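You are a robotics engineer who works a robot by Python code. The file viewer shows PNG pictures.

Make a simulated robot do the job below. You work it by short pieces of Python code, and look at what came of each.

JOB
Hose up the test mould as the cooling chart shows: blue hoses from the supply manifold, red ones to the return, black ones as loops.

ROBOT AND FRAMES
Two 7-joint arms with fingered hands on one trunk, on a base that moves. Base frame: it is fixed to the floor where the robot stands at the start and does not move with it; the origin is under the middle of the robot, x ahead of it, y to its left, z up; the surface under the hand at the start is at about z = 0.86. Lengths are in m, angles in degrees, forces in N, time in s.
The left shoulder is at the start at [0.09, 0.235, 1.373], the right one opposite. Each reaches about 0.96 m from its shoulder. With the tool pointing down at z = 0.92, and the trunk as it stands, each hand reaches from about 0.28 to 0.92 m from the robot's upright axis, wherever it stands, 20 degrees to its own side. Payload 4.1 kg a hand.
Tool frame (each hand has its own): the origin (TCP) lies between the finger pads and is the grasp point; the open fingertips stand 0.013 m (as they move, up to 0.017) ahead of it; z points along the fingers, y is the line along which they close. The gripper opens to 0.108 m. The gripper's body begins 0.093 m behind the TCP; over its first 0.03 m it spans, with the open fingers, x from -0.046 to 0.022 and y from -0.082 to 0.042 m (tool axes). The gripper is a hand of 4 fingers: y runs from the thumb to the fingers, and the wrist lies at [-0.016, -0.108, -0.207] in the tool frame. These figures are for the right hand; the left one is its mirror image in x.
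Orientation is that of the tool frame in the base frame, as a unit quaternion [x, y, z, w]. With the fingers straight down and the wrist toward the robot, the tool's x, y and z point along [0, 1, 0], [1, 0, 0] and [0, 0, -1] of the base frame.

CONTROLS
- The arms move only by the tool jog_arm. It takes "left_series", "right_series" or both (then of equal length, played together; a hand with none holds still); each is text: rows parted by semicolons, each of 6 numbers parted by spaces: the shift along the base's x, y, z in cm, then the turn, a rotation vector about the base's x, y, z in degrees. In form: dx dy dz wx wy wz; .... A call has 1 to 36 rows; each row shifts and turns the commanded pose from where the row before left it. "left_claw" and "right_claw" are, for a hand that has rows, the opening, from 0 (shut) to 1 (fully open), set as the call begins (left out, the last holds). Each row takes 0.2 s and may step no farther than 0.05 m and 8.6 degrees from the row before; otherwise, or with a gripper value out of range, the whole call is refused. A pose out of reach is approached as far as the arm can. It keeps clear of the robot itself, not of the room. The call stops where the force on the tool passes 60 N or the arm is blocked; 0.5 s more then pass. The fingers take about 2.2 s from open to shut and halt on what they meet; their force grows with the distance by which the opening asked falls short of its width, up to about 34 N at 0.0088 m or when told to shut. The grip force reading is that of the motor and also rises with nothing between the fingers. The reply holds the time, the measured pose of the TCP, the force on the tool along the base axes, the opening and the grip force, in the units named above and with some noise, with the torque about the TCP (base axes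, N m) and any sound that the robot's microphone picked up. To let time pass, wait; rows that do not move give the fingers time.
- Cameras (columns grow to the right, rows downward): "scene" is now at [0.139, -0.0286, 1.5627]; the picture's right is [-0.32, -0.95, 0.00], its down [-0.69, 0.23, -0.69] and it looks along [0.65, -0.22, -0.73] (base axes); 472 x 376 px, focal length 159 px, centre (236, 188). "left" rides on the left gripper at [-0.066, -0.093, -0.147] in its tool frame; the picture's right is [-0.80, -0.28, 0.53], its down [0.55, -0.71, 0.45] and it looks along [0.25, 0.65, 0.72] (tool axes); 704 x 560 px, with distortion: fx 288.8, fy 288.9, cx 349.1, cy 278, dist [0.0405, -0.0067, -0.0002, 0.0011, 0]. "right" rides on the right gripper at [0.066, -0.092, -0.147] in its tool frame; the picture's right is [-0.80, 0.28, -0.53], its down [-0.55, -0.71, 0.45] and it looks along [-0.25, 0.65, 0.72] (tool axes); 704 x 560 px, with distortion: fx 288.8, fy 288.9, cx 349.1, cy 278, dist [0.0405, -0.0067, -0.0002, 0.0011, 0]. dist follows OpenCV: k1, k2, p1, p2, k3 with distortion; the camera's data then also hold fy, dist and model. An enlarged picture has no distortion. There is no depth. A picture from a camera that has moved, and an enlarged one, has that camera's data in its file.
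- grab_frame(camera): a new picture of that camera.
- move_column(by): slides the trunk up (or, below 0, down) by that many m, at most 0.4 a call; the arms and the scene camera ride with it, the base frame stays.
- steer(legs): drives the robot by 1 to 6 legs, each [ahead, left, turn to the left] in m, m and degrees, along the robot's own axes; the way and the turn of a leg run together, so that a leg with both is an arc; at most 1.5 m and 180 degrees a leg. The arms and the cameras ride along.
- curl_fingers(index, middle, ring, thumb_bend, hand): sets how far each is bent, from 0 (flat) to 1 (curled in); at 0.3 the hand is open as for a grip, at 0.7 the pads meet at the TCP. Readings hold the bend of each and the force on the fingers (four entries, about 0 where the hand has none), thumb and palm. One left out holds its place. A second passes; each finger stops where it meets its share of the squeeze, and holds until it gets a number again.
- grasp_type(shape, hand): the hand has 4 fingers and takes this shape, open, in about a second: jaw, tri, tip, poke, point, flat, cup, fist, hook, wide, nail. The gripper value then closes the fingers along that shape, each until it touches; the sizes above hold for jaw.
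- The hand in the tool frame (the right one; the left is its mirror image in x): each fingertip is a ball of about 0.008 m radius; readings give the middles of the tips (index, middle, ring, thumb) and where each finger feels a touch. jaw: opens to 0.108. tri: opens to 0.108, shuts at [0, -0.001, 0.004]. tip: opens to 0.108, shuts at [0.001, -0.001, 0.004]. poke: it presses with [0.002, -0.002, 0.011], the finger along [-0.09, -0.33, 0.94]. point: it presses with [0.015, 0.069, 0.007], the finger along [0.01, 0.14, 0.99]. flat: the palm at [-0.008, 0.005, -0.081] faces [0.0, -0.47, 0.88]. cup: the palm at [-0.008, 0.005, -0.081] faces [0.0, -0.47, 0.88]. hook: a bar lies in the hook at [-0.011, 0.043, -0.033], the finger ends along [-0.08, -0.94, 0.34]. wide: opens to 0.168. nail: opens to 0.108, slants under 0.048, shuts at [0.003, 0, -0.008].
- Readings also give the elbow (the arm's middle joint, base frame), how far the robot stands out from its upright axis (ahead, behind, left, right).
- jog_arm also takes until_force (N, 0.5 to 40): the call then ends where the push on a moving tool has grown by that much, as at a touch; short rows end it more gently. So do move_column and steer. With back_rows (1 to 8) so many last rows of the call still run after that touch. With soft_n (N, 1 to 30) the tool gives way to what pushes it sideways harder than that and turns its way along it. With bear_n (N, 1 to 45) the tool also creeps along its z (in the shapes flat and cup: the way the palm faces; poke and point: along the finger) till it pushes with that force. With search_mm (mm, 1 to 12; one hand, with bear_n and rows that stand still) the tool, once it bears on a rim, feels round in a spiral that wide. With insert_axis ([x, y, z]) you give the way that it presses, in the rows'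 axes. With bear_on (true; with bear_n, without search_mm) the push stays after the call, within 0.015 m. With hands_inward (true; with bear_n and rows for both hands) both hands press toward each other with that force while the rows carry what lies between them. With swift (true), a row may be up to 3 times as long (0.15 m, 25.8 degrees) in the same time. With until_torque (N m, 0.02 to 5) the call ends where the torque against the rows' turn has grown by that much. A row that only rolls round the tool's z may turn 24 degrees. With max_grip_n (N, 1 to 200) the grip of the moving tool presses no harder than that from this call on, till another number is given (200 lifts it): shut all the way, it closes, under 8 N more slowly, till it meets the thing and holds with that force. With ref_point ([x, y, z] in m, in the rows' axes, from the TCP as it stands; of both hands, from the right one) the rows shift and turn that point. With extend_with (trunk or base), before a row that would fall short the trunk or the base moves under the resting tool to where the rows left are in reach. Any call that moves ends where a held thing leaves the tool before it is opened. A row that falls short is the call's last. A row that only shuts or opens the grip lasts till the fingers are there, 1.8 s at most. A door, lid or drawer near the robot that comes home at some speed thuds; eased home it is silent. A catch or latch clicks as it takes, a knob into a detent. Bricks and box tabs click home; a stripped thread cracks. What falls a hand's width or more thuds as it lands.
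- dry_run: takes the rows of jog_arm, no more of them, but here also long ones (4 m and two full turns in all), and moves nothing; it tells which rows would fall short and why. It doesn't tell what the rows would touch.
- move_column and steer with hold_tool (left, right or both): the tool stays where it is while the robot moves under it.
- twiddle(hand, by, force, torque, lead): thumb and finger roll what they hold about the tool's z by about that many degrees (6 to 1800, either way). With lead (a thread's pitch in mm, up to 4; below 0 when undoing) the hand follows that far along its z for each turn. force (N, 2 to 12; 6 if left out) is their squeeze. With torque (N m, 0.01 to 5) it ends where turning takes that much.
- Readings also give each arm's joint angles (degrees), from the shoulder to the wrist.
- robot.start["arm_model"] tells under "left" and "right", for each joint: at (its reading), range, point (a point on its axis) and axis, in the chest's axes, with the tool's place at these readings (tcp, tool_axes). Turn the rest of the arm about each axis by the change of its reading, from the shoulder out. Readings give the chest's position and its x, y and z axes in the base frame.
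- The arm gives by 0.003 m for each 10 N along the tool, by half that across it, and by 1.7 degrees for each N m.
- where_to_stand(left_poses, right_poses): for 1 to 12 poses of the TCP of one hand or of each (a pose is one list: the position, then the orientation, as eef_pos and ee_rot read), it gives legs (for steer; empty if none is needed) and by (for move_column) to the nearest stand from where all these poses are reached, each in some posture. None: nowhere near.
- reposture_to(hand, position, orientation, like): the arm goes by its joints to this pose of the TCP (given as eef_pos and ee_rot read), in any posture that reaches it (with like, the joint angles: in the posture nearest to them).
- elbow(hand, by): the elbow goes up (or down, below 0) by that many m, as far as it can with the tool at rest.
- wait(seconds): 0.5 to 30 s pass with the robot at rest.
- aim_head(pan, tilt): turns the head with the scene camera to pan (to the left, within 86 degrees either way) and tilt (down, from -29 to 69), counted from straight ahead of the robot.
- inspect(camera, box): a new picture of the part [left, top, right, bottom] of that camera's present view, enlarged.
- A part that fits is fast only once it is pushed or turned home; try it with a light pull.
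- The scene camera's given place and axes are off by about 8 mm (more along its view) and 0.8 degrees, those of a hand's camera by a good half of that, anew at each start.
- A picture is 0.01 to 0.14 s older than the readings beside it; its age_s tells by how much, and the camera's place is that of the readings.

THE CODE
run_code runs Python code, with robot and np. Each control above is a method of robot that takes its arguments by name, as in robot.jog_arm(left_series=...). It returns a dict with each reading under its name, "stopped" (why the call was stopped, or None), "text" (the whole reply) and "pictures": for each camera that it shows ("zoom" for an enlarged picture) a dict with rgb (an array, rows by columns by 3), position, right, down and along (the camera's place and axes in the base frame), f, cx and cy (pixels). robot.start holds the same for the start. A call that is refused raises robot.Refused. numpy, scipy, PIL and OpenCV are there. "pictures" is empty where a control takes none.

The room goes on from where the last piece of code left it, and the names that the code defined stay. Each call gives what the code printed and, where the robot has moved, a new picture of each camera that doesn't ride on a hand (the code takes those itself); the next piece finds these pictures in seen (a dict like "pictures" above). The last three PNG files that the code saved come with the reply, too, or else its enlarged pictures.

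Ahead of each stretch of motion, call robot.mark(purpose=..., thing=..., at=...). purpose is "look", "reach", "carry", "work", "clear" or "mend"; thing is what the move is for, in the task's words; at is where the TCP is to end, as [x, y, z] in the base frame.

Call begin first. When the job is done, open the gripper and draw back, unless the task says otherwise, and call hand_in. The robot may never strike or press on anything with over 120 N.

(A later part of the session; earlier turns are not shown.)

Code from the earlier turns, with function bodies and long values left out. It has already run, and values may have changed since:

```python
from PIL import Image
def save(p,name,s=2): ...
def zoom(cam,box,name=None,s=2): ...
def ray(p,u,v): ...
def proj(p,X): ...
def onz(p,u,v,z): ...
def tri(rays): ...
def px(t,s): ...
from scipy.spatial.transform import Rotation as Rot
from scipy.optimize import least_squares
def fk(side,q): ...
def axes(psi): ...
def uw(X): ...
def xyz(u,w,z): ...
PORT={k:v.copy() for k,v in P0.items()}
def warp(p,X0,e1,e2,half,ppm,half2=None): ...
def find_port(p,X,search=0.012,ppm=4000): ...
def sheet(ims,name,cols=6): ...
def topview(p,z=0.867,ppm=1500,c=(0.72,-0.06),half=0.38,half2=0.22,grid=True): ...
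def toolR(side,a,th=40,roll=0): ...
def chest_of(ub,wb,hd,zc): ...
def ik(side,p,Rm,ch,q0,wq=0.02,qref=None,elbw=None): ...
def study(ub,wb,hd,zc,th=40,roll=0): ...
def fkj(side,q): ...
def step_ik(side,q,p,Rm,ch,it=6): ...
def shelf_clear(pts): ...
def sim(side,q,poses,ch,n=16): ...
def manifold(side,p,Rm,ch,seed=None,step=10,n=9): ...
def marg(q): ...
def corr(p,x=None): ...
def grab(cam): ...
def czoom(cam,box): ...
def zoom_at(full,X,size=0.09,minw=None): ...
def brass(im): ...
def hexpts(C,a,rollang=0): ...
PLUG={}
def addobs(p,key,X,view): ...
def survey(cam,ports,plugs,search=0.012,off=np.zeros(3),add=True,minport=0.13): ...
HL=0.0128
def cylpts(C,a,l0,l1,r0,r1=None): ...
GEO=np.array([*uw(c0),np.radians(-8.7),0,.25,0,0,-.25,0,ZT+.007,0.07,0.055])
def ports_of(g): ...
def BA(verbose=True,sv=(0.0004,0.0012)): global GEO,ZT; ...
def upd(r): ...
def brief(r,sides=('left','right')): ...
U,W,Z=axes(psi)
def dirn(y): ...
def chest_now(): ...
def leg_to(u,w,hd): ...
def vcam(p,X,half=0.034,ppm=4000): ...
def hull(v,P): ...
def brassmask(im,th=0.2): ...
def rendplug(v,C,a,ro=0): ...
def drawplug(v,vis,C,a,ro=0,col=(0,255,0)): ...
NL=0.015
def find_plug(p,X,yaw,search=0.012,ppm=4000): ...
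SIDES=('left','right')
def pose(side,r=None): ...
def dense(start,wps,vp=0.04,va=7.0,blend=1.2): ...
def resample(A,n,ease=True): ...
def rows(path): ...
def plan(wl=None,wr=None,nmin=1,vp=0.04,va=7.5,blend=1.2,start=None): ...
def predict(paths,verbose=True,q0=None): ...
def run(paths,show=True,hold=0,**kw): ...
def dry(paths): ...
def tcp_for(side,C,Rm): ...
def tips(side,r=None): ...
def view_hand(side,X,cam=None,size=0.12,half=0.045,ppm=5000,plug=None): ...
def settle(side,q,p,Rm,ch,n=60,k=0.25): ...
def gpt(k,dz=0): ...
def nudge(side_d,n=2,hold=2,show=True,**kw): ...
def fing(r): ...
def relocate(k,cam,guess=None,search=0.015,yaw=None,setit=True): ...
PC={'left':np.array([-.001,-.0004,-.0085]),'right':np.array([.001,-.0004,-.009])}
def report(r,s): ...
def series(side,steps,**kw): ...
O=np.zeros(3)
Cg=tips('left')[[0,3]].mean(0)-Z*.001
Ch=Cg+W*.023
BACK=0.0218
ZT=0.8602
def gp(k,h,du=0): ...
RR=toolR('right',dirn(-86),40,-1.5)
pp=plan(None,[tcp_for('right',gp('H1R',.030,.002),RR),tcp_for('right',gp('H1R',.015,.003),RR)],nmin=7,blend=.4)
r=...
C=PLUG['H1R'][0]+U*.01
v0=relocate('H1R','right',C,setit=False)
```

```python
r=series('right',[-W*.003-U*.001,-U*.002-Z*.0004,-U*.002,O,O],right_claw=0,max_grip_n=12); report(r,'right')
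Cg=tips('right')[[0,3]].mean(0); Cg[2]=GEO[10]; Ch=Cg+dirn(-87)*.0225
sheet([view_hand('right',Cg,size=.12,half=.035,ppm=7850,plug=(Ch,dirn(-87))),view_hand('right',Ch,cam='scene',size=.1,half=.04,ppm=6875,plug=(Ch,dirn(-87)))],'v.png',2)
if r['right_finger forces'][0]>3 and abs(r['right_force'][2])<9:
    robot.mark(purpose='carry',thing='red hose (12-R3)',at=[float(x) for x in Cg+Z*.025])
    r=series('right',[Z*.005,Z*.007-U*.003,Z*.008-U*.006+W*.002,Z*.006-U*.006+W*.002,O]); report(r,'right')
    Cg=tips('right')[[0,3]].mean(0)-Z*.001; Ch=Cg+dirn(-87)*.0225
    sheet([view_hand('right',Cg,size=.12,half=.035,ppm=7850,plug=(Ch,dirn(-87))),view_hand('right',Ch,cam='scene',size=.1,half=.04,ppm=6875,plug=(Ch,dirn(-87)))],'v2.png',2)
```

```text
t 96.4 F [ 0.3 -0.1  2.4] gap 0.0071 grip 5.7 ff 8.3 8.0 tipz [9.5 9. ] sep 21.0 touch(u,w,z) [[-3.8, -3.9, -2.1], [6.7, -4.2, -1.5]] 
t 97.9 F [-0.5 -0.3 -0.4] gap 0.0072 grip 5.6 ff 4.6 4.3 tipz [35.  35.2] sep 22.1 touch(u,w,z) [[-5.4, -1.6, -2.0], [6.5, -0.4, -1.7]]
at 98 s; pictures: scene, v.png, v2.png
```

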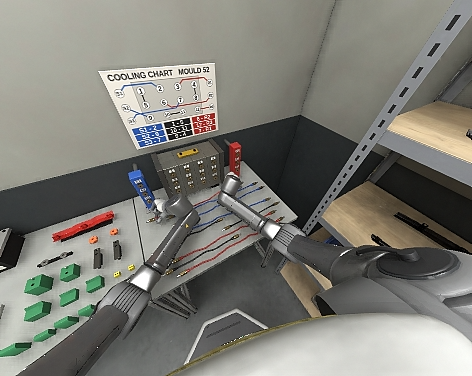

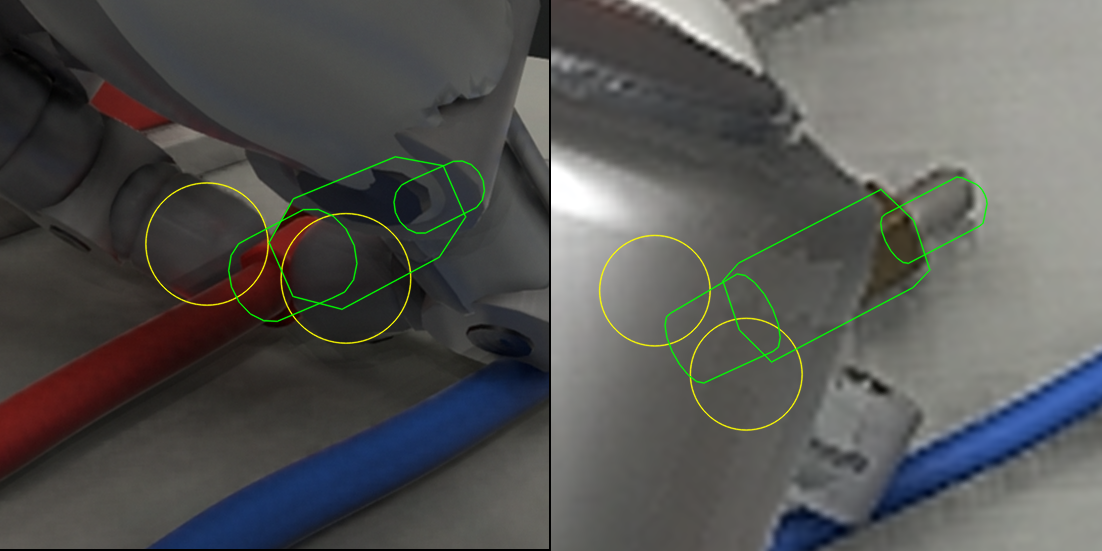

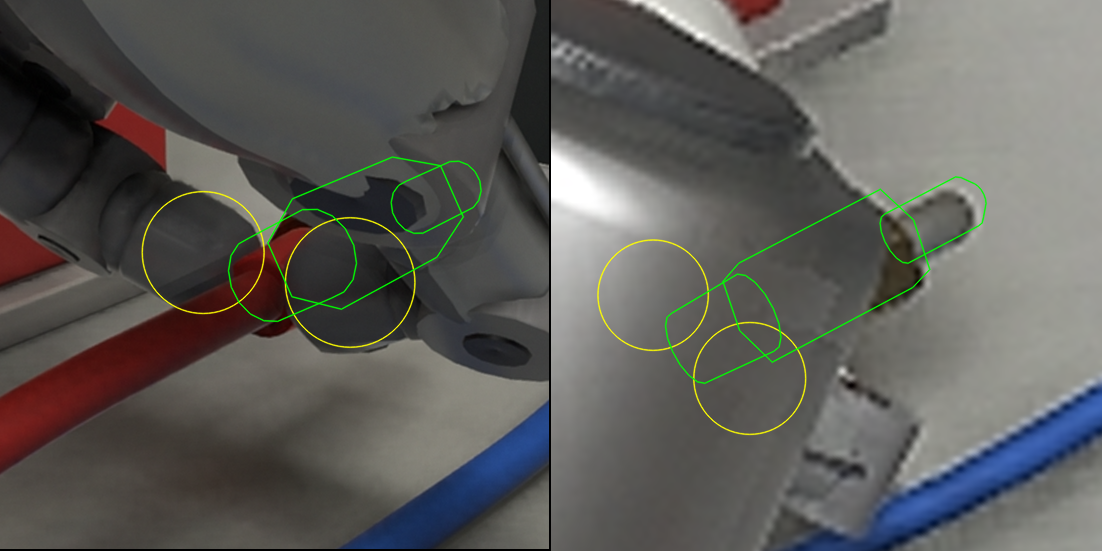

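```python
psi=GEO[3]; U,W,Z=axes(psi)
TIPL=0.0503
def at_port(side,k,gap,roll,th=40,dz=0,dw=0):
    Rm=toolR(side,U,th,roll); return tcp_for(side,PORT[k]-U*(gap+TIPL)+Z*dz+W*dw,Rm)
def P_(side,u,w,z,yaw,roll=0,th=40): return tcp_for(side,xyz(u,w,z),toolR(side,dirn(yaw),th,roll))
CAMT={}
for s in SIDES:
    f=grab(s); p,Rm=pose(s); CAMT[s]=(Rm.T@(f['position']-p),Rm.T@np.stack([f['right'],f['down'],f['along']],1),f); print(s,CAMT[s][0])
def campred(s,ps):
    t,M,f=CAMT[s]; q={k:v for k,v in f.items() if k not in('rgb','raw')}; q['position']=ps[0]+ps[1]@t; q['right'],q['down'],q['along']=(ps[1]@M).T; return q
for w_,z_ in ((-.04,1.0),(-.02,1.02),(0.0,.98),(-.05,1.03)):
    q=campred('left',P_('left',.83,w_,z_,0)); print(w_,z_,proj(q,PORT['R3']-U*.015),uw(q['position']))
wl=[P_('left',.815,.165,.96,72),P_('left',.80,.07,1.01,30),P_('left',.83,-.03,1.02,0)]
wr=[P_('right',.815,-.26,.955,-72,5),P_('right',.81,-.29,.965,-30,35),at_port('right','R3',.018,55)]
pp=plan(wl,wr); predict(pp); dry(pp)
for a_,b_ in list(zip(pp['left'],pp['right']))[::2]:
    l_=a_[0]+a_[1]@PC['left']; r_=b_[0]+b_[1]@PC['right']; print(np.round(uw(l_),3),np.round(uw(r_),3),round(np.linalg.norm(l_-r_),3))
```

```text
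left [-0.0658 -0.0931 -0.1529]
right [ 0.0707 -0.0976 -0.1507]
-0.04 1.0 [322.1752 205.596 ] [0.6875 0.0527 1.069 ]
-0.02 1.02 [331.8803 199.4027] [0.6875 0.0727 1.089 ]
0.0 0.98 [303.3019 189.6933] [0.6875 0.0927 1.049 ]
-0.05 1.03 [343.4789 211.1212] [0.6875 0.0427 1.099 ]
 pred left 16 rows q [ 40  17 -49  97  19 -58 -25] elb [0.56 0.36 1.09] err 0.000 margin 25 shelf 9.000 elbz 1.03
 pred right 16 rows q [ 41  39 -53  84  29 -64 -78] elb [ 0.41 -0.34  1.15] err 0.000 margin 36 shelf 0.012 elbz 1.05
['every row is in reach']
[0.842 0.196 0.894] [ 0.849 -0.261  0.896] 0.456
[0.828 0.18  0.928] [ 0.826 -0.26   0.936] 0.44
[0.814 0.157 0.963] [ 0.814 -0.265  0.957] 0.422
[0.809 0.129 0.979] [ 0.813 -0.273  0.959] 0.403
[0.805 0.101 0.993] [ 0.811 -0.282  0.962] 0.384
[0.802 0.072 1.007] [ 0.812 -0.29   0.963] 0.364
[0.811 0.033 1.014] [ 0.824 -0.294  0.955] 0.333
[ 0.823 -0.008  1.018] [ 0.837 -0.298  0.945] 0.299
[ 0.83 -0.03  1.02] [ 0.844 -0.3    0.94 ] 0.282
at 98 s; pictures: scene
```

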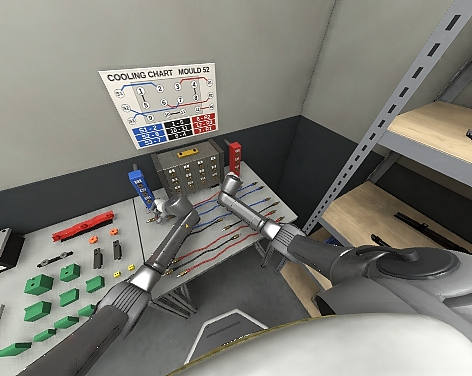

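```python
wl[-1]=P_('left',.83,-.015,1.01,0)
pp=plan(wl,wr)
robot.mark(purpose='carry',thing='red hose (12-R3)',at=[float(x) for x in wr[-1][0]])
a_={s:v[:12] for s,v in pp.items()}; b_={s:v[11:] for s,v in pp.items()}
predict(a_); r=run(a_,left_claw=0,right_claw=0,max_grip_n=25); report(r,'left'); report(r,'right')
if not r['stopped']:
    q=predict(b_)
    if uw(chest_now()[0]+chest_now()[1]@fk('right',q['right'])[2][3])[1]>-.36:
        r=run(b_); report(r,'left'); report(r,'right')
save(grab('left'),'l.png',1.5); save(grab('right'),'r.png',1.5); save(czoom('scene',[110,130,290,270]),'s.png',2.2)
```

```text
pred left 11 rows q [ 30  14 -46 104  -4 -74  -8] elb [0.5  0.37 1.04] err 0.000 margin 25 shelf 9.000 elbz 1.03
 pred right 11 rows q [ 37  36 -43  90  27 -72 -56] elb [ 0.4  -0.33  1.13] err 0.000 margin 36 shelf 0.021 elbz 1.05
t 100.6 stopped None ["left joints allow a turn about the tool's z of: [240.0, -70.0]", "right joints allow a turn about the tool's z of: [220.0, -180.0]"]
  left uwz [0.8116 0.0594 1.0043] F [ 0.2 -0.7 -1.5] gap 0.0024 grip 13.2 q [ 32  18 -50 106  -3 -74  -2] elb [0.514 0.391 1.058]
  right uwz [ 0.8215 -0.2979  0.9549] F [-0.1 -0.2  0.4] gap 0.0027 grip 11.3 q [ 37  37 -43  91  27 -73 -56] elb [ 0.395 -0.338  1.129]
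t 100.6 F [ 0.2 -0.7 -1.5] gap 0.0024 grip 13.2 ff 20.3 20.3 tipz [147.7 149.4] sep 20.2 touch(u,w,z) [[2.8, 5.5, -0.5], [6.4, -1.9, -3.0]] 
t 100.6 F [-0.1 -0.2  0.4] gap 0.0027 grip 11.3 ff 10.3 10.4 tipz [ 90.7 104.7] sep 20.6 touch(u,w,z) [[-1.5, -5.1, 2.7], [2.7, 1.4, -5.3]] 
 pred left 5 rows q [ 42  22 -54  98  20 -55 -20] elb [0.57 0.39 1.1 ] err 0.000 margin 39 shelf 9.000 elbz 1.06
 pred right 5 rows q [ 41  39 -53  84  29 -64 -78] elb [ 0.41 -0.34  1.15] err 0.000 margin 43 shelf 0.012 elbz 1.13
t 102.1 stopped None ["left joints allow a turn about the tool's z of: [180.0, -50.0]", "right joints allow a turn about the tool's z of: [100.0, -80.0]"]
  left uwz [ 0.8363 -0.0155  1.0045] F [ 0.1 -0.4 -0.2] gap 0.0015 grip 11.2 q [ 42  22 -54  99  20 -56 -20] elb [0.566 0.391 1.104]
  right uwz [ 0.8491 -0.3062  0.9362] F [-0.5  0.3 -0.4] gap 0.0025 grip 10.9 q [ 41  39 -53  85  29 -65 -77] elb [ 0.409 -0.347  1.15 ]
t 102.1 F [ 0.1 -0.4 -0.2] gap 0.0015 grip 11.2 ff 14.5 15.1 tipz [147.9 149.6] sep 20.2 touch(u,w,z) [[3.5, 4.4, -2.5], [2.6, -4.7, -4.0]] 
t 102.1 F [-0.5  0.3 -0.4] gap 0.0025 grip 10.9 ff 10.3 10.3 tipz [69.4 87. ] sep 20.6 touch(u,w,z) [[1.8, -3.5, 3.0], [2.6, 1.4, -5.0]]
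at 103 s; pictures: scene, l.png, r.png, s.png
```

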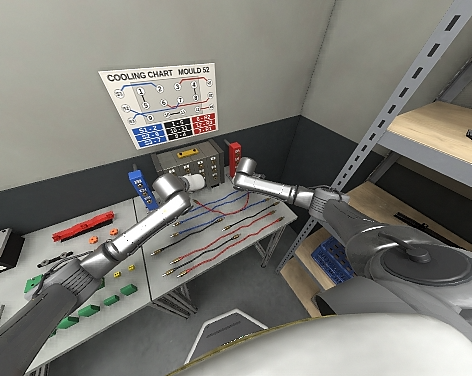

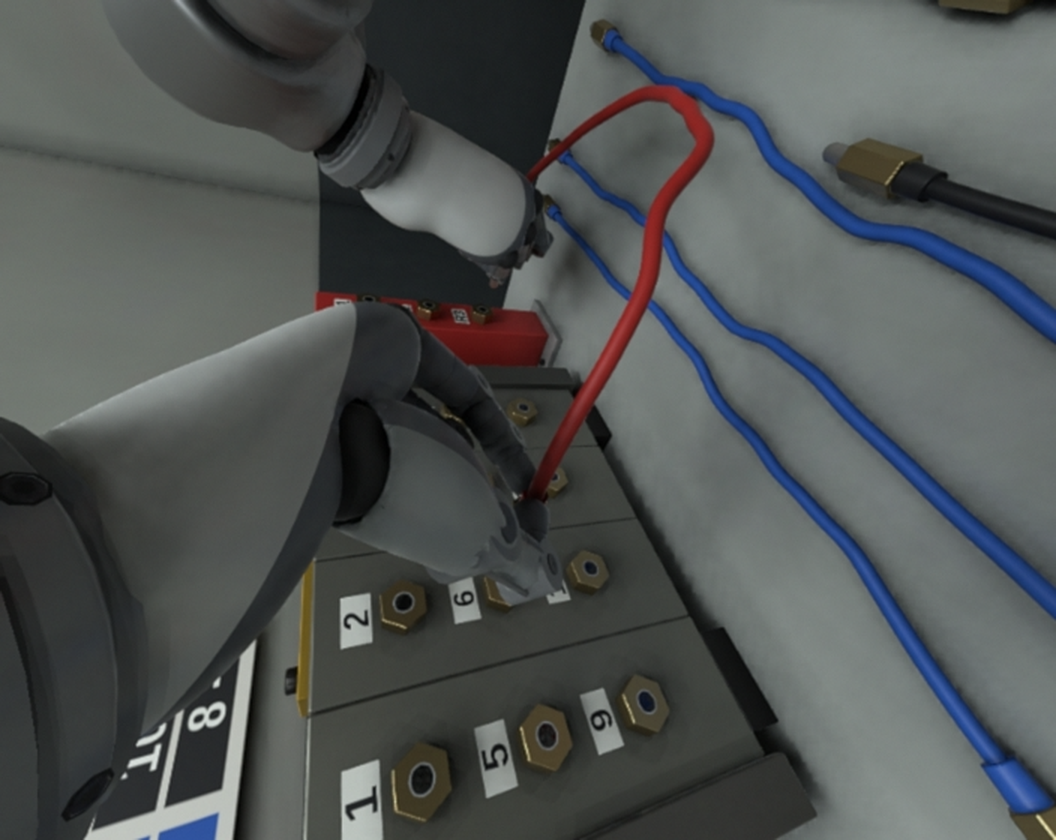

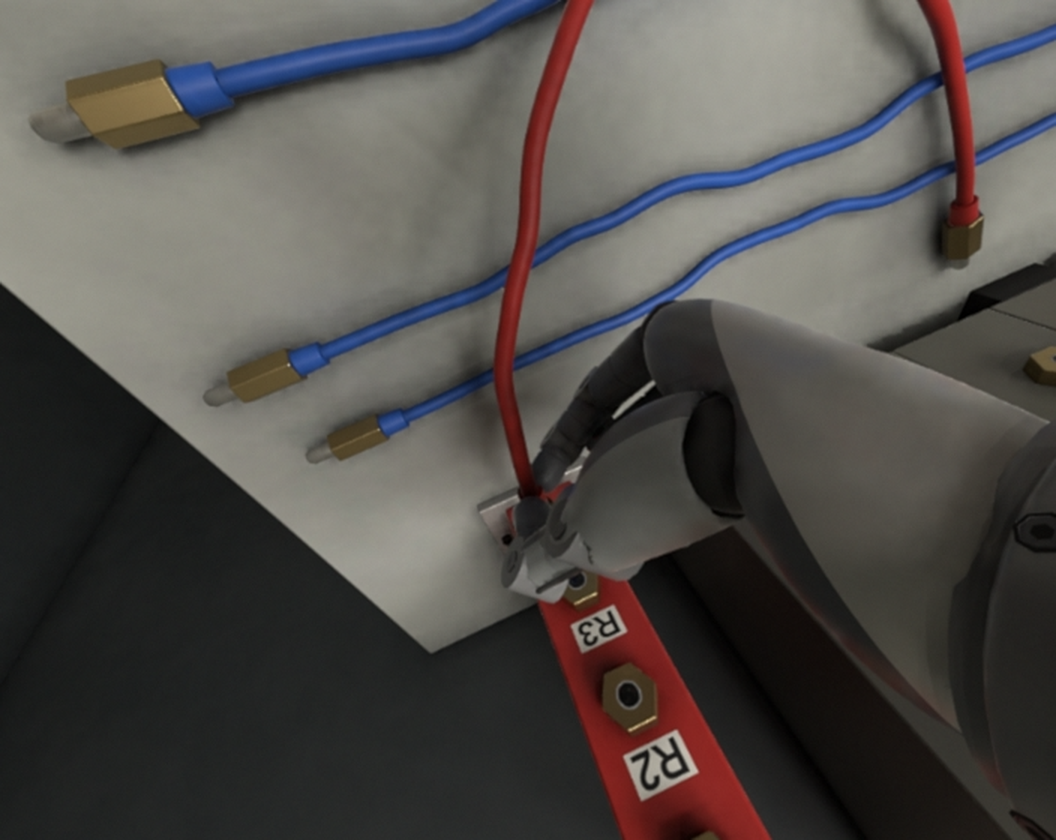

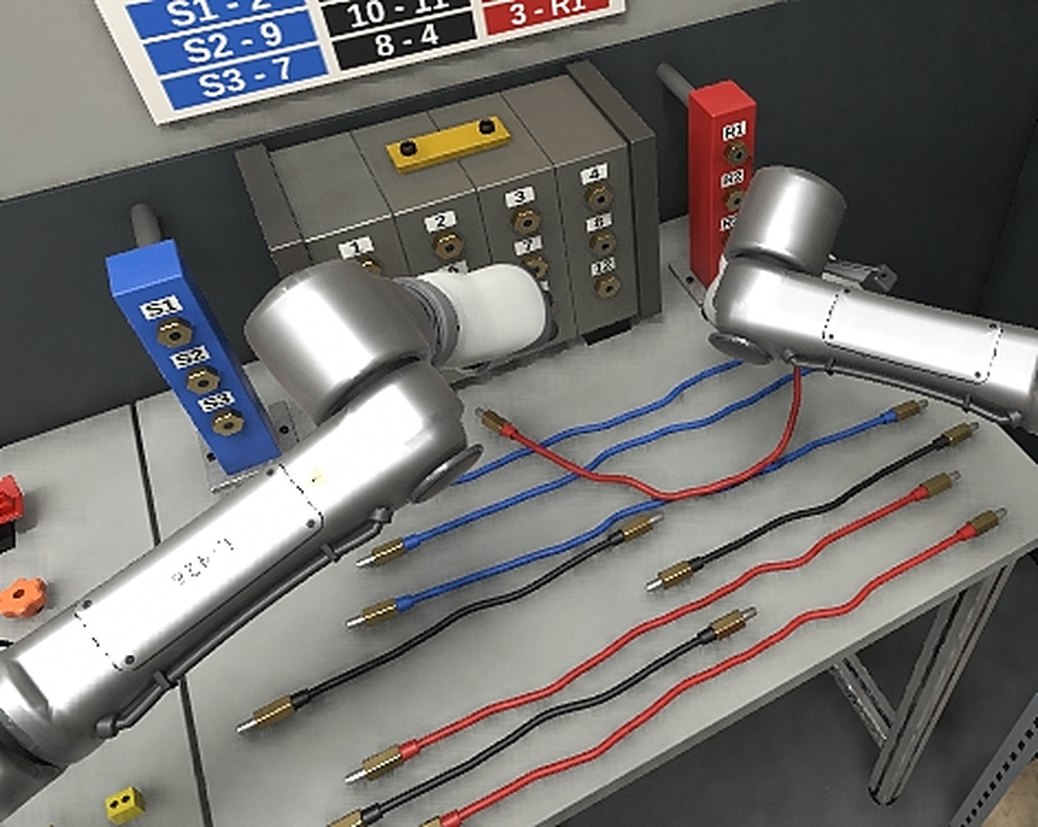

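```python
r=upd(robot.wait(seconds=0.5)); print(r['text'])
Cg=tips('right')[[0,3]].mean(0); Ch=Cg+U*.0225
sheet([view_hand('right',Cg,size=.12,half=.035,ppm=7850,plug=(Ch,U)),view_hand('right',Ch,cam='left',size=.13,half=.05,ppm=5500,plug=(Ch,U))],'v.png',2)
Cl=tips('left')[[0,3]].mean(0)
sheet([view_hand('left',Cl,size=.12,half=.035,ppm=7850),view_hand('left',xyz(.84,0,.867),cam='right',size=.15,half=.05,ppm=5500)],'v2.png',2)
```

```text
time: 103.4
left_eef_pos: [0.8244, -0.141, 1.0044]
left_ee_rot: [0.937, -0.072, 0.34, 0.024]
left_force: [-0.3, -0.1, 0.1]
left_mean force: [0.34, -0.18, 0.04]
left_wrist_torque: [0.01, 0.01, -0.01]
left_gripper_width: 0.0
left_grasp_force: 24.6
left_shape: nail
left_bend: [0.75, 1.0, 1.0, 0.29]
left_finger forces: [0.0, 0.0, 0.0, 0.0, 0.1, 0.1]
left_fingertips: [[-0.0038, 0.0039, -0.0093], [0.0089, -0.0037, -0.0628], [0.0271, -0.0038, -0.0708], [-0.003, -0.0061, -0.0099]]
left_joint angles: [41.5, 21.9, -53.6, 98.7, 19.9, -55.8, -19.9]
left_elbow: [0.6184, 0.3019, 1.1042]
right_eef_pos: [0.7934, -0.4302, 0.9361]
right_ee_rot: [-0.094, 0.845, -0.452, 0.268]
right_force: [-0.3, -0.3, -0.9]
right_mean force: [0.08, 0.03, -0.51]
right_wrist_torque: [0.0, 0.04, 0.02]
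right_gripper_width: 0.0025
right_grasp_force: 10.9
right_shape: nail
right_bend: [0.73, 1.0, 1.0, 0.26]
right_finger forces: [10.2, 0.1, 0.0, 0.1, 10.2, 0.1]
right_fingertips: [[0.0024, 0.0108, -0.0066], [-0.0086, -0.002, -0.0646], [-0.0271, -0.0045, -0.0707], [0.0021, -0.0098, -0.008]]
right_touch: [[0.0024, 0.0051, -0.005], -, -, [0.0021, -0.0046, -0.0042]]
right_joint angles: [40.8, 39.3, -53.3, 85.4, 28.9, -64.8, -77.3]
right_elbow: [0.3523, -0.4041, 1.1495]
trunk travel left (down, up): [-0.867, 0.073]
robot x, y, heading: [0.177, 0.1165, -19.6]
stands out: [0.772, 0.289, 0.396, 0.515]
chest position: [0.1822, 0.1128, 1.3599]
chest axes: [[0.9422, -0.3349, -0.0045], [0.335, 0.9422, 0.0008], [0.0039, -0.0023, 1.0]]
head pan, tilt: [-18.5, 46.4]
at 103 s; pictures: scene, v.png, v2.png
```

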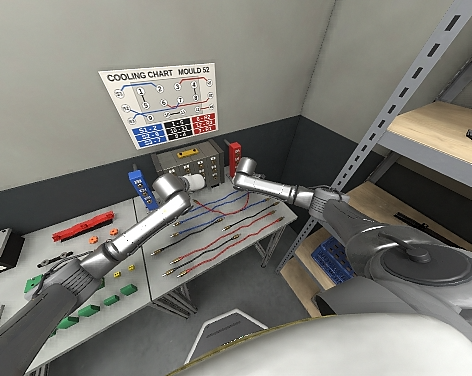

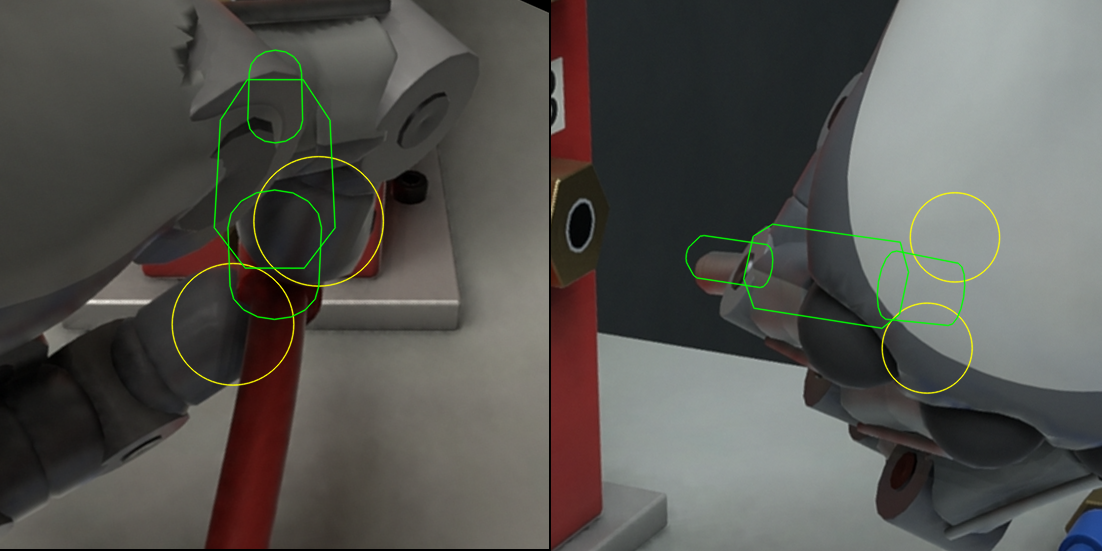

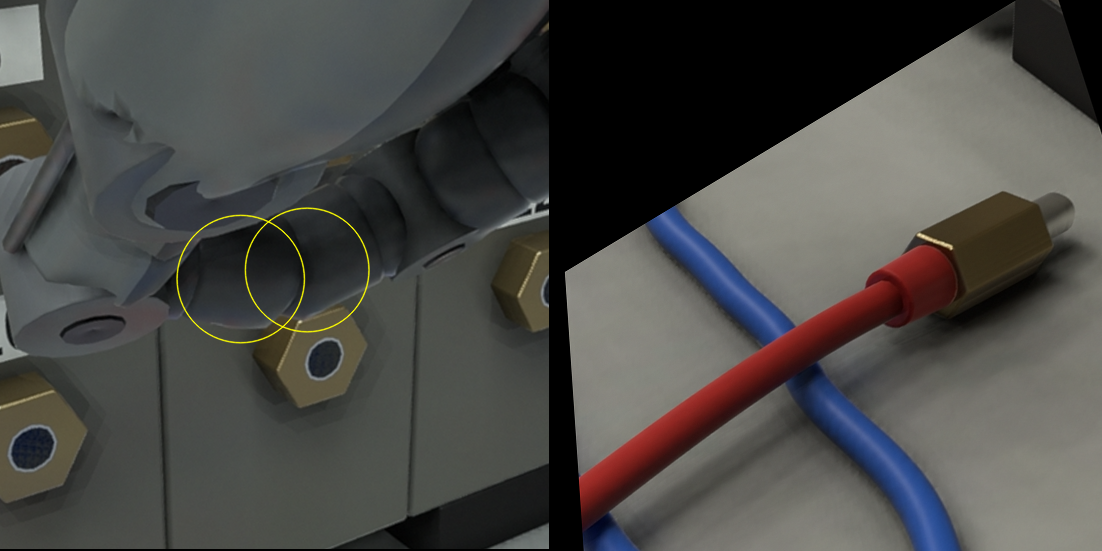

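```python
Xm=PORT['R3']-U*.012
fl=grab('left'); zz=zoom_at(fl,Xm,size=.08); v=vcam(zz,Xm,.028,18000); vis=v['rgb'].copy()
Xp,sc,_=find_port(zz,PORT['R3'],0.006); print(uw(Xp-PORT['R3'])*1000,sc,proj(v,Xp),proj(v,PORT['R3']),uw(v['along']))
Image.fromarray(np.clip(vis*1.8,0,255).astype(np.uint8)).save('v.png')
fr=grab('right'); zr_=zoom_at(fr,Cg+U*.015,size=.1); v2=vcam(zr_,Cg+U*.015,.04,12000); Image.fromarray(np.clip(v2['rgb']*1.8,0,255).astype(np.uint8)).save('v2.png')
print(uw(Cg),uw(PORT['R3']),proj(v2,PORT['R3']))
```

```text
[0.    4.875 3.   ] 0.3096123384277354 [272.9331 443.8639] [317.7026 471.9785] [ 0.4639 -0.8307 -0.3078]
[ 0.8427 -0.3023  0.9381] [ 0.9123 -0.2999  0.9405] [458.3111 137.328 ]
at 103 s; pictures: v.png, v2.png
```

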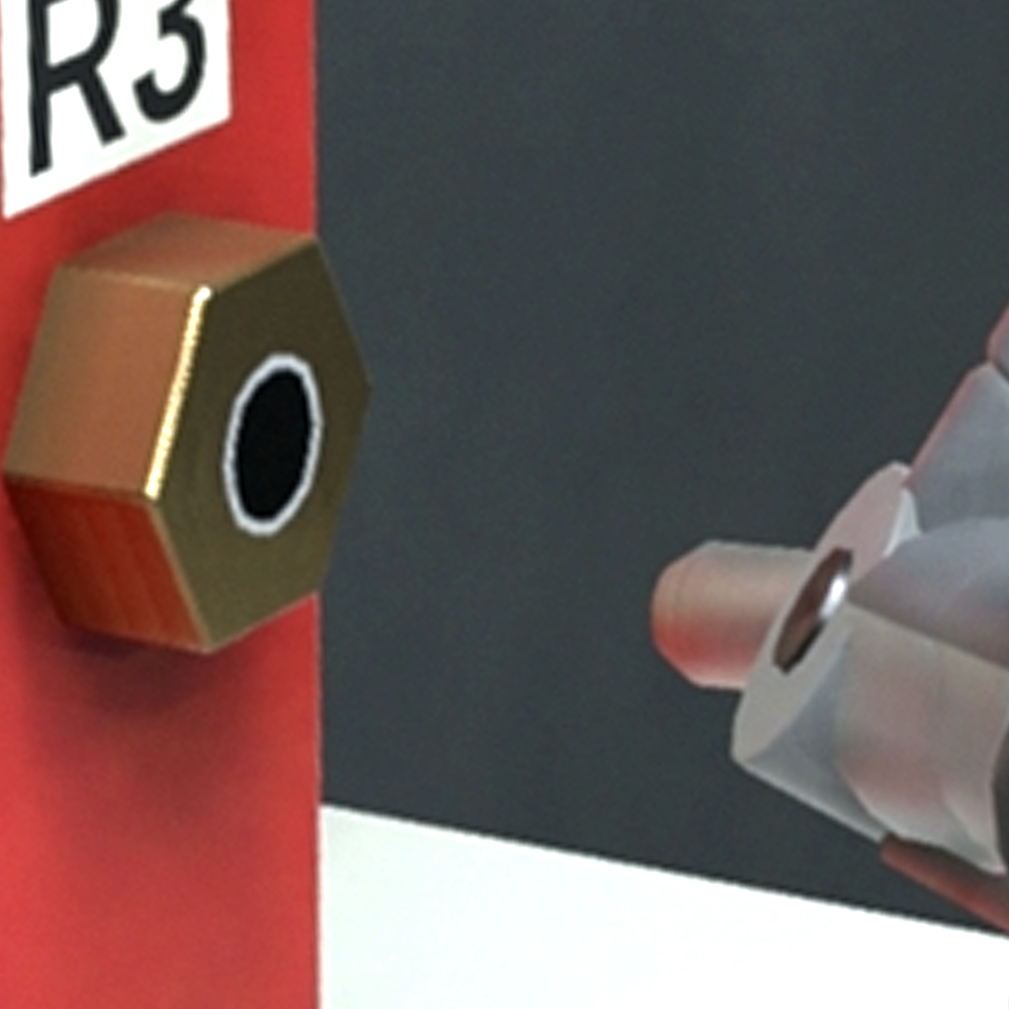

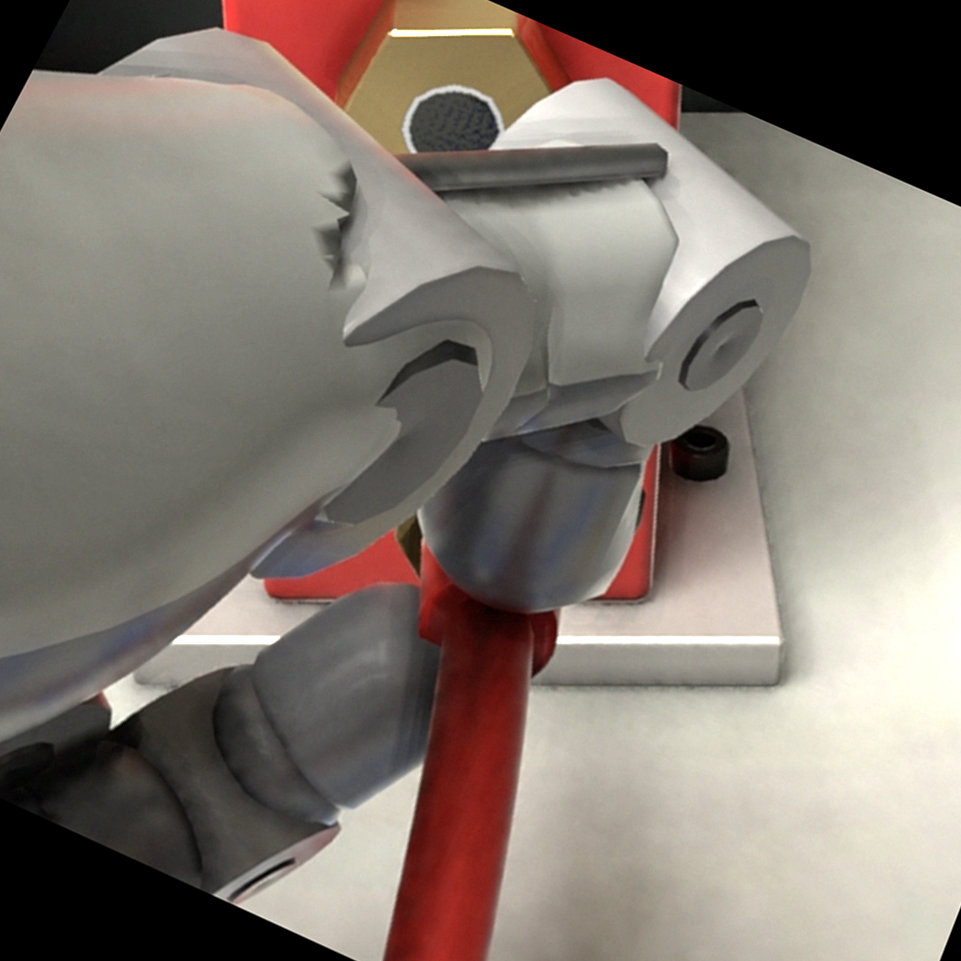

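```python
def anchor(v,X,pix):
    # turn the virtual camera so that the known point X falls on pix
    d0=ray(v,*pix)[1]; d1=(X-v['position'])/np.linalg.norm(X-v['position']); Rr=Rot.align_vectors([d1],[d0])[0].as_matrix()
    q=dict(v); q['right'],q['down'],q['along']=Rr@v['right'],Rr@v['down'],Rr@v['along']; return q
va=anchor(v,PORT['R3'],(273,444)); vb=anchor(v2,PORT['R3'],(453,127))
LEN=0.012+2*HL+NL
def axis_(yaw,pit): return dirn(yaw)*np.cos(np.radians(pit))+Z*np.sin(np.radians(pit))
def f_(x):
    B=Cg+x[:3]; a=axis_(x[3],x[4]); T=B+a*LEN
    t=proj(va,T); t2=proj(va,T-a*.01); sl=(t2[1]-t[1])/(t2[0]-t[0])
    return np.r_[(proj(vb,B)-[488,630])/8,(t-[668,612])/8,(sl-.07)/.03,(proj(vb,B+a*.012+W*.0075)[0]-398)/9,(x[:3]+U*.001)/.002,x[3]/5]
s=least_squares(f_,np.zeros(5)); x=s.x; print(uw(x[:3])*1000,x[3:],np.round(s.fun,1))
T=Cg+x[:3]+axis_(*x[3:])*LEN; print('tip rel port',uw(T-PORT['R3'])*1000, np.sqrt(np.diag(np.linalg.inv(s.jac.T@s.jac))))
```

```text
[-4.4714 -0.9188 -0.4373] [-3.0877 -5.9377] [-0.2 -0.4 -0.2  0.2  0.6  0.4 -1.8 -0.2 -0.2 -0.6]
tip rel port [-21.8553  -6.083   -8.245 ] [0.001  0.0005 0.0009 2.1306 0.8269]
at 103 s; pictures: none, as the robot has not moved
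```

```python
def align_to(side,T,a,target,adir=None):
    p,Rm=pose(side); Rc=Rot.align_vectors([U if adir is None else adir],[a])[0].as_matrix()
    return (target-Rc@(T-p),Rc@Rm)
robot.mark(purpose='carry',thing='red hose (12-R3)',at=[float(x) for x in PORT['R3']-U*.04])
g=align_to('right',T,axis_(*x[3:]),PORT['R3']-U*.006)
pp=plan(None,[g],nmin=4); predict(pp); r=run(pp); report(r,'right')
Cg=tips('right')[[0,3]].mean(0)
Xm=PORT['R3']-U*.008
zz=zoom_at(grab('left'),Xm,size=.08); v=vcam(zz,Xm,.022,18000); Xp,sc,_=find_port(zz,PORT['R3'],0.007); print(sc,proj(v,Xp))
Image.fromarray(np.clip(v['rgb']*1.8,0,255).astype(np.uint8)).save('v.png')
zr_=zoom_at(grab('right'),Cg+U*.015,size=.11); v2=vcam(zr_,Cg+U*.015,.035,12000); Image.fromarray(np.clip(v2['rgb']*1.8,0,255).astype(np.uint8)).save('v2.png'); print(proj(v2,PORT['R3']))
```

```text
pred right 4 rows q [ 40  39 -53  84  25 -57 -78] elb [ 0.4  -0.34  1.14] err 0.000 margin 51 shelf 0.010 elbz 1.14
t 104.0 stopped stopped in row 1 (left hand): the held thing left the tool; the commanded pose is now the measured one ["right joints allow a turn about the tool's z of: [100.0, -90.0]", 'stopped in row 1 (left hand): the held thing left the tool; the commanded pose is now the measured one']
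  right uwz [ 0.8487 -0.3064  0.9361] F [-0.1  1.4 -0.1] gap 0.0025 grip 11.1 q [ 41  39 -53  85  29 -65 -77] elb [ 0.406 -0.347  1.15 ]
t 104.0 F [-0.1  1.4 -0.1] gap 0.0025 grip 11.1 ff 10.2 10.3 tipz [69.9 86.9] sep 20.0 touch(u,w,z) [[1.5, -3.2, 3.8], [1.1, 1.0, -4.8]] stopped in row 1 (left hand): the held thing left the tool; the commanded pose is now the measured one
0.3146918921593258 [227.0053 346.011 ]
[392.3613  75.9792]
at 104 s; pictures: scene, v.png, v2.png
```

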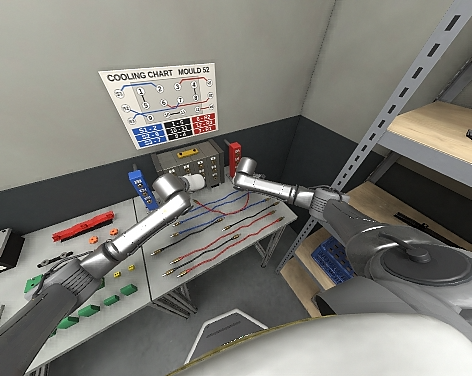

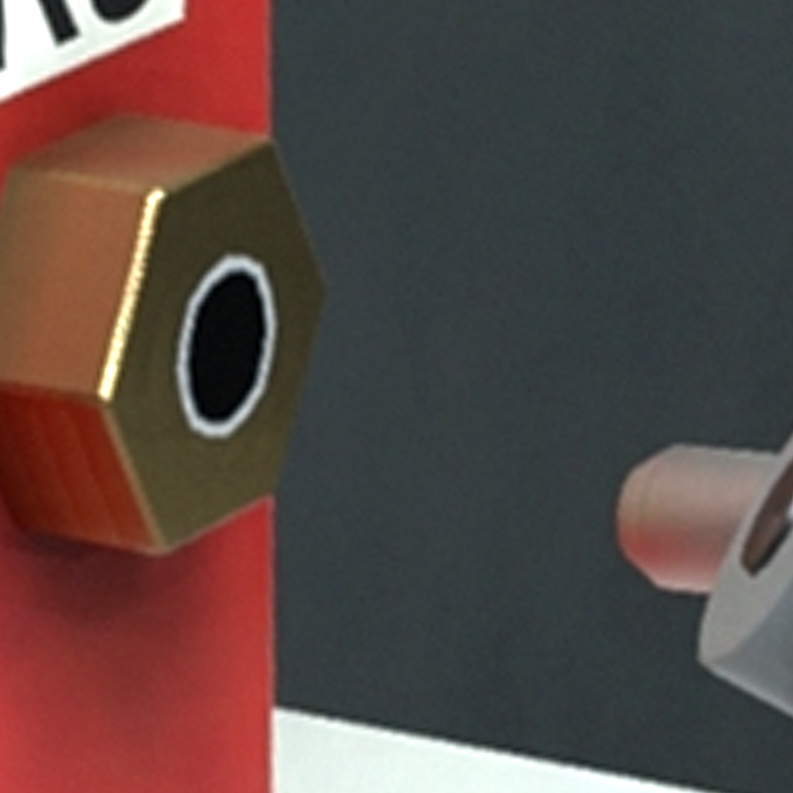

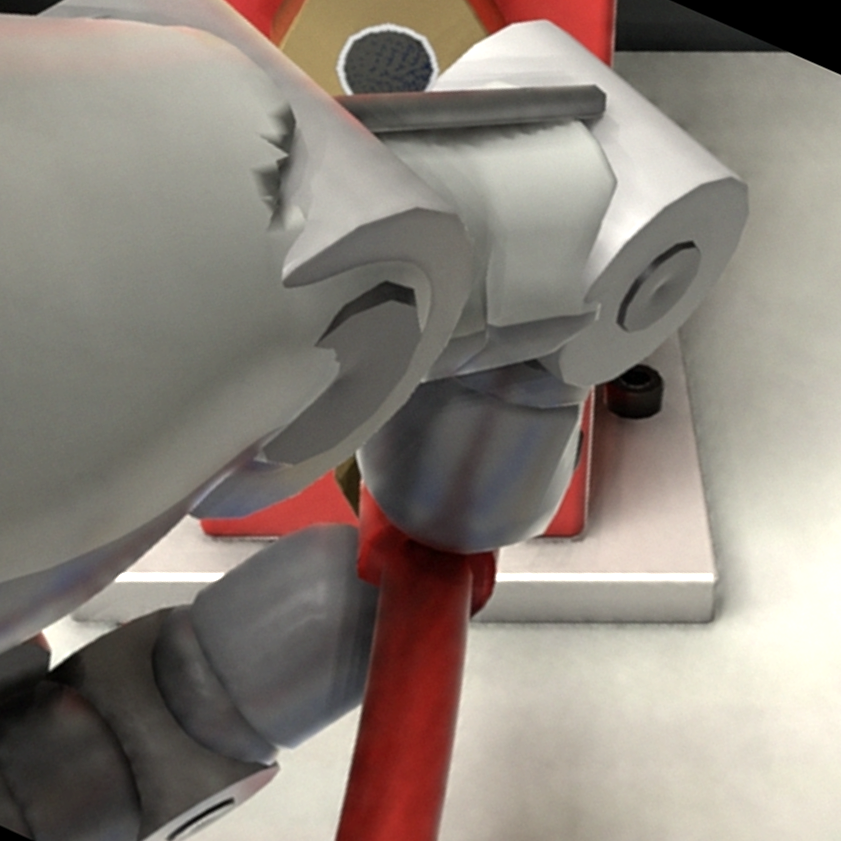

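```python
pp=plan(None,[g],nmin=4); r=run(pp); report(r,'right')
Cg=tips('right')[[0,3]].mean(0)
Xm=PORT['R3']-U*.008
zz=zoom_at(grab('left'),Xm,size=.08); v=vcam(zz,Xm,.022,18000); Xp,sc,_=find_port(zz,PORT['R3'],0.007); print(sc,proj(v,Xp))
Image.fromarray(np.clip(v['rgb']*1.8,0,255).astype(np.uint8)).save('v.png')
zr_=zoom_at(grab('right'),Cg+U*.015,size=.11); v2=vcam(zr_,Cg+U*.015,.035,12000); Image.fromarray(np.clip(v2['rgb']*1.8,0,255).astype(np.uint8)).save('v2.png'); print(proj(v2,PORT['R3']),uw(Cg))
```

```text
t 105.3 stopped None ["right joints allow a turn about the tool's z of: [110.0, -90.0]"]
  right uwz [ 0.865  -0.3024  0.9398] F [ 0.5  0.8 -1.2] gap 0.0025 grip 11.1 q [ 39  39 -53  85  24 -58 -77] elb [ 0.4   -0.346  1.143]
t 105.3 F [ 0.5  0.8 -1.2] gap 0.0025 grip 11.1 ff 10.1 10.2 tipz [72.9 89.9] sep 20.0 touch(u,w,z) [[2.0, -3.0, 2.5], [2.2, 1.3, -4.7]] 
0.31818683542307546 [227.0056 346.0139]
[448.2803 217.8998] [ 0.8578 -0.2993  0.9414]
at 105 s; pictures: scene, v.png, v2.png
```

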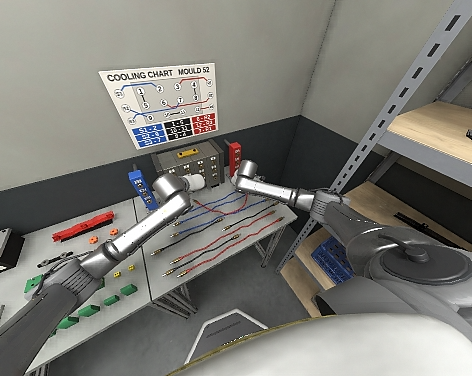

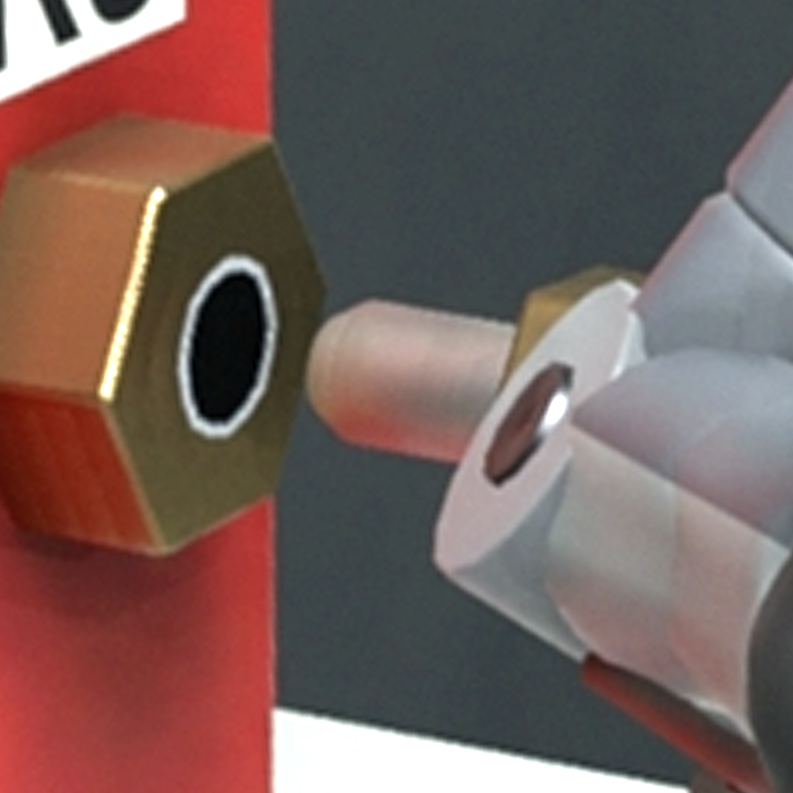

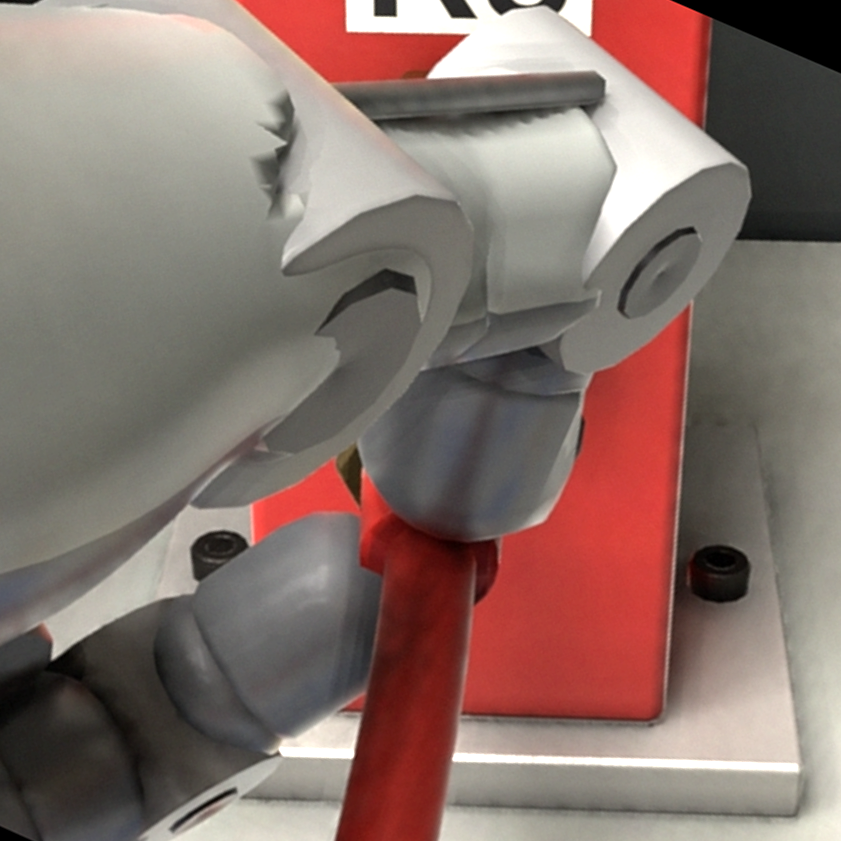

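```python
robot.mark(purpose='work',thing='red hose into R3',at=[float(x) for x in PORT['R3']-U*.028])
def side_view(k,cam,gain=1.8,half=.025,ppm=14000,off=.010):
    Xm=PORT[k]-U*off; zz=zoom_at(grab(cam),Xm,size=half*3.4); v=vcam(zz,Xm,half,ppm); v['vis']=np.clip(v['rgb']*gain,0,255).astype(np.uint8); v['zz']=zz; return v
u0=uw(r['right_eef_pos'])
r=series('right',[U*.0015+Z*.0001]*3+[U*.0015]*11,until_force=4); report(r,'right'); print((uw(r['right_eef_pos'])-u0)*1000,r['text'].split('\n')[-1],[k for k in r if 'sound' in k or 'hear' in k])
Image.fromarray(side_view('R3','left')['vis']).save('v.png')
```

```text
t 107.8 F [-0.2 -2.3  1.9] gap 0.0025 grip 15.9 ff 12.2 18.1 tipz [72.5 91.9] sep 20.5 touch(u,w,z) [[0.9, -2.7, 4.1], [5.7, -1.4, -6.1]] stopped in row 10 (right hand): the force on the tool changed by as much as was asked; the commanded pose now lies on the row's line, as far along as the tool got
[13.0326  0.769   1.6   ] stopped in row 10 (right hand): the force on the tool changed by as much as was asked; the commanded pose now lies on the row's line, as far along as the tool got []
at 108 s; pictures: scene, v.png
```

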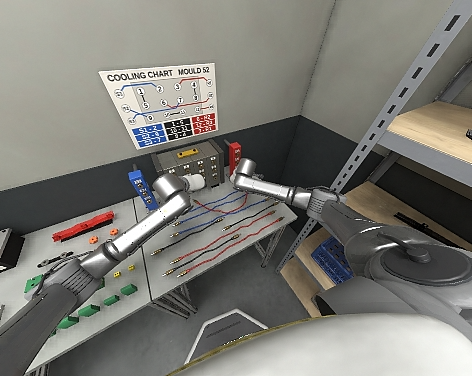

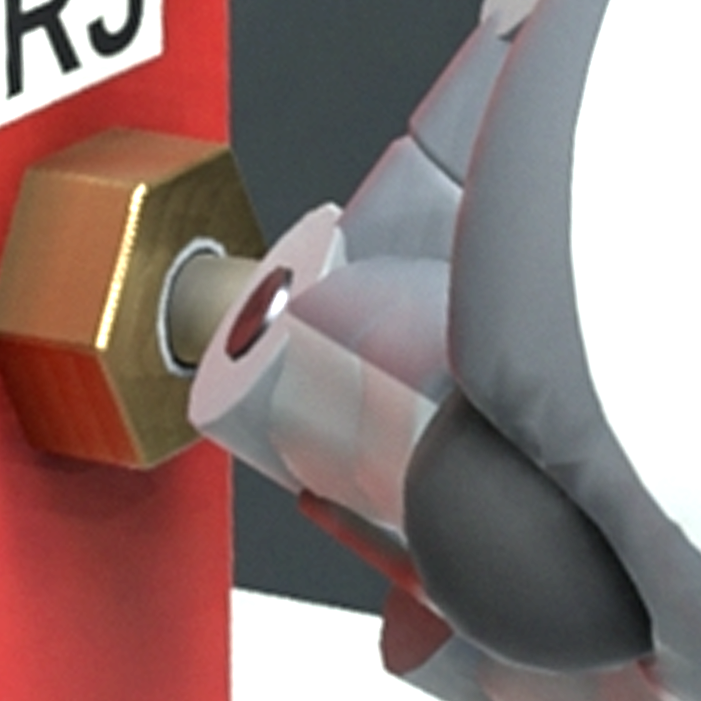

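```python
def extra(r): return [l for l in r['text'].split('\n') if not l.startswith(('left','right','time','trunk','robot x','stands','chest','head'))]
u1=uw(r['right_eef_pos'])
r=series('right',[U*.0005-W*.0006+Z*.0005]+[U*.0015]*7+[O,O],until_force=12); report(r,'right'); print((uw(r['right_eef_pos'])-u0)*1000,extra(r),r['right_wrist_torque'])
Cg=tips('right')[[0,3]].mean(0); print(uw(Cg-PORT['R3'])*1000)
sheet([side_view('R3','left',half=.03,ppm=9000,off=.015)['vis'],np.clip(view_hand('right',Cg+U*.015,size=.1,half=.03,ppm=9000)*1.6,0,255).astype(np.uint8)],'v.png',2)
```

```text
t 110.2 F [-3.   0.3 -0.1] gap 0.0018 grip 24.9 ff 21.5 21.7 tipz [75.1 90.9] sep 18.9 touch(u,w,z) [[2.9, -4.2, 1.4], [5.3, -0.6, -5.5]] stopped in row 9 (right hand): the force on the tool changed by as much as was asked; the commanded pose now lies on the row's line, as far along as the tool got
[17.2063  0.5948  1.4   ] ["stopped in row 9 (right hand): the force on the tool changed by as much as was asked; the commanded pose now lies on the row's line, as far along as the tool got"] [0.0, -0.03, 0.01]
[-37.3715   1.1757   2.5333]
at 110 s; pictures: scene, v.png
```

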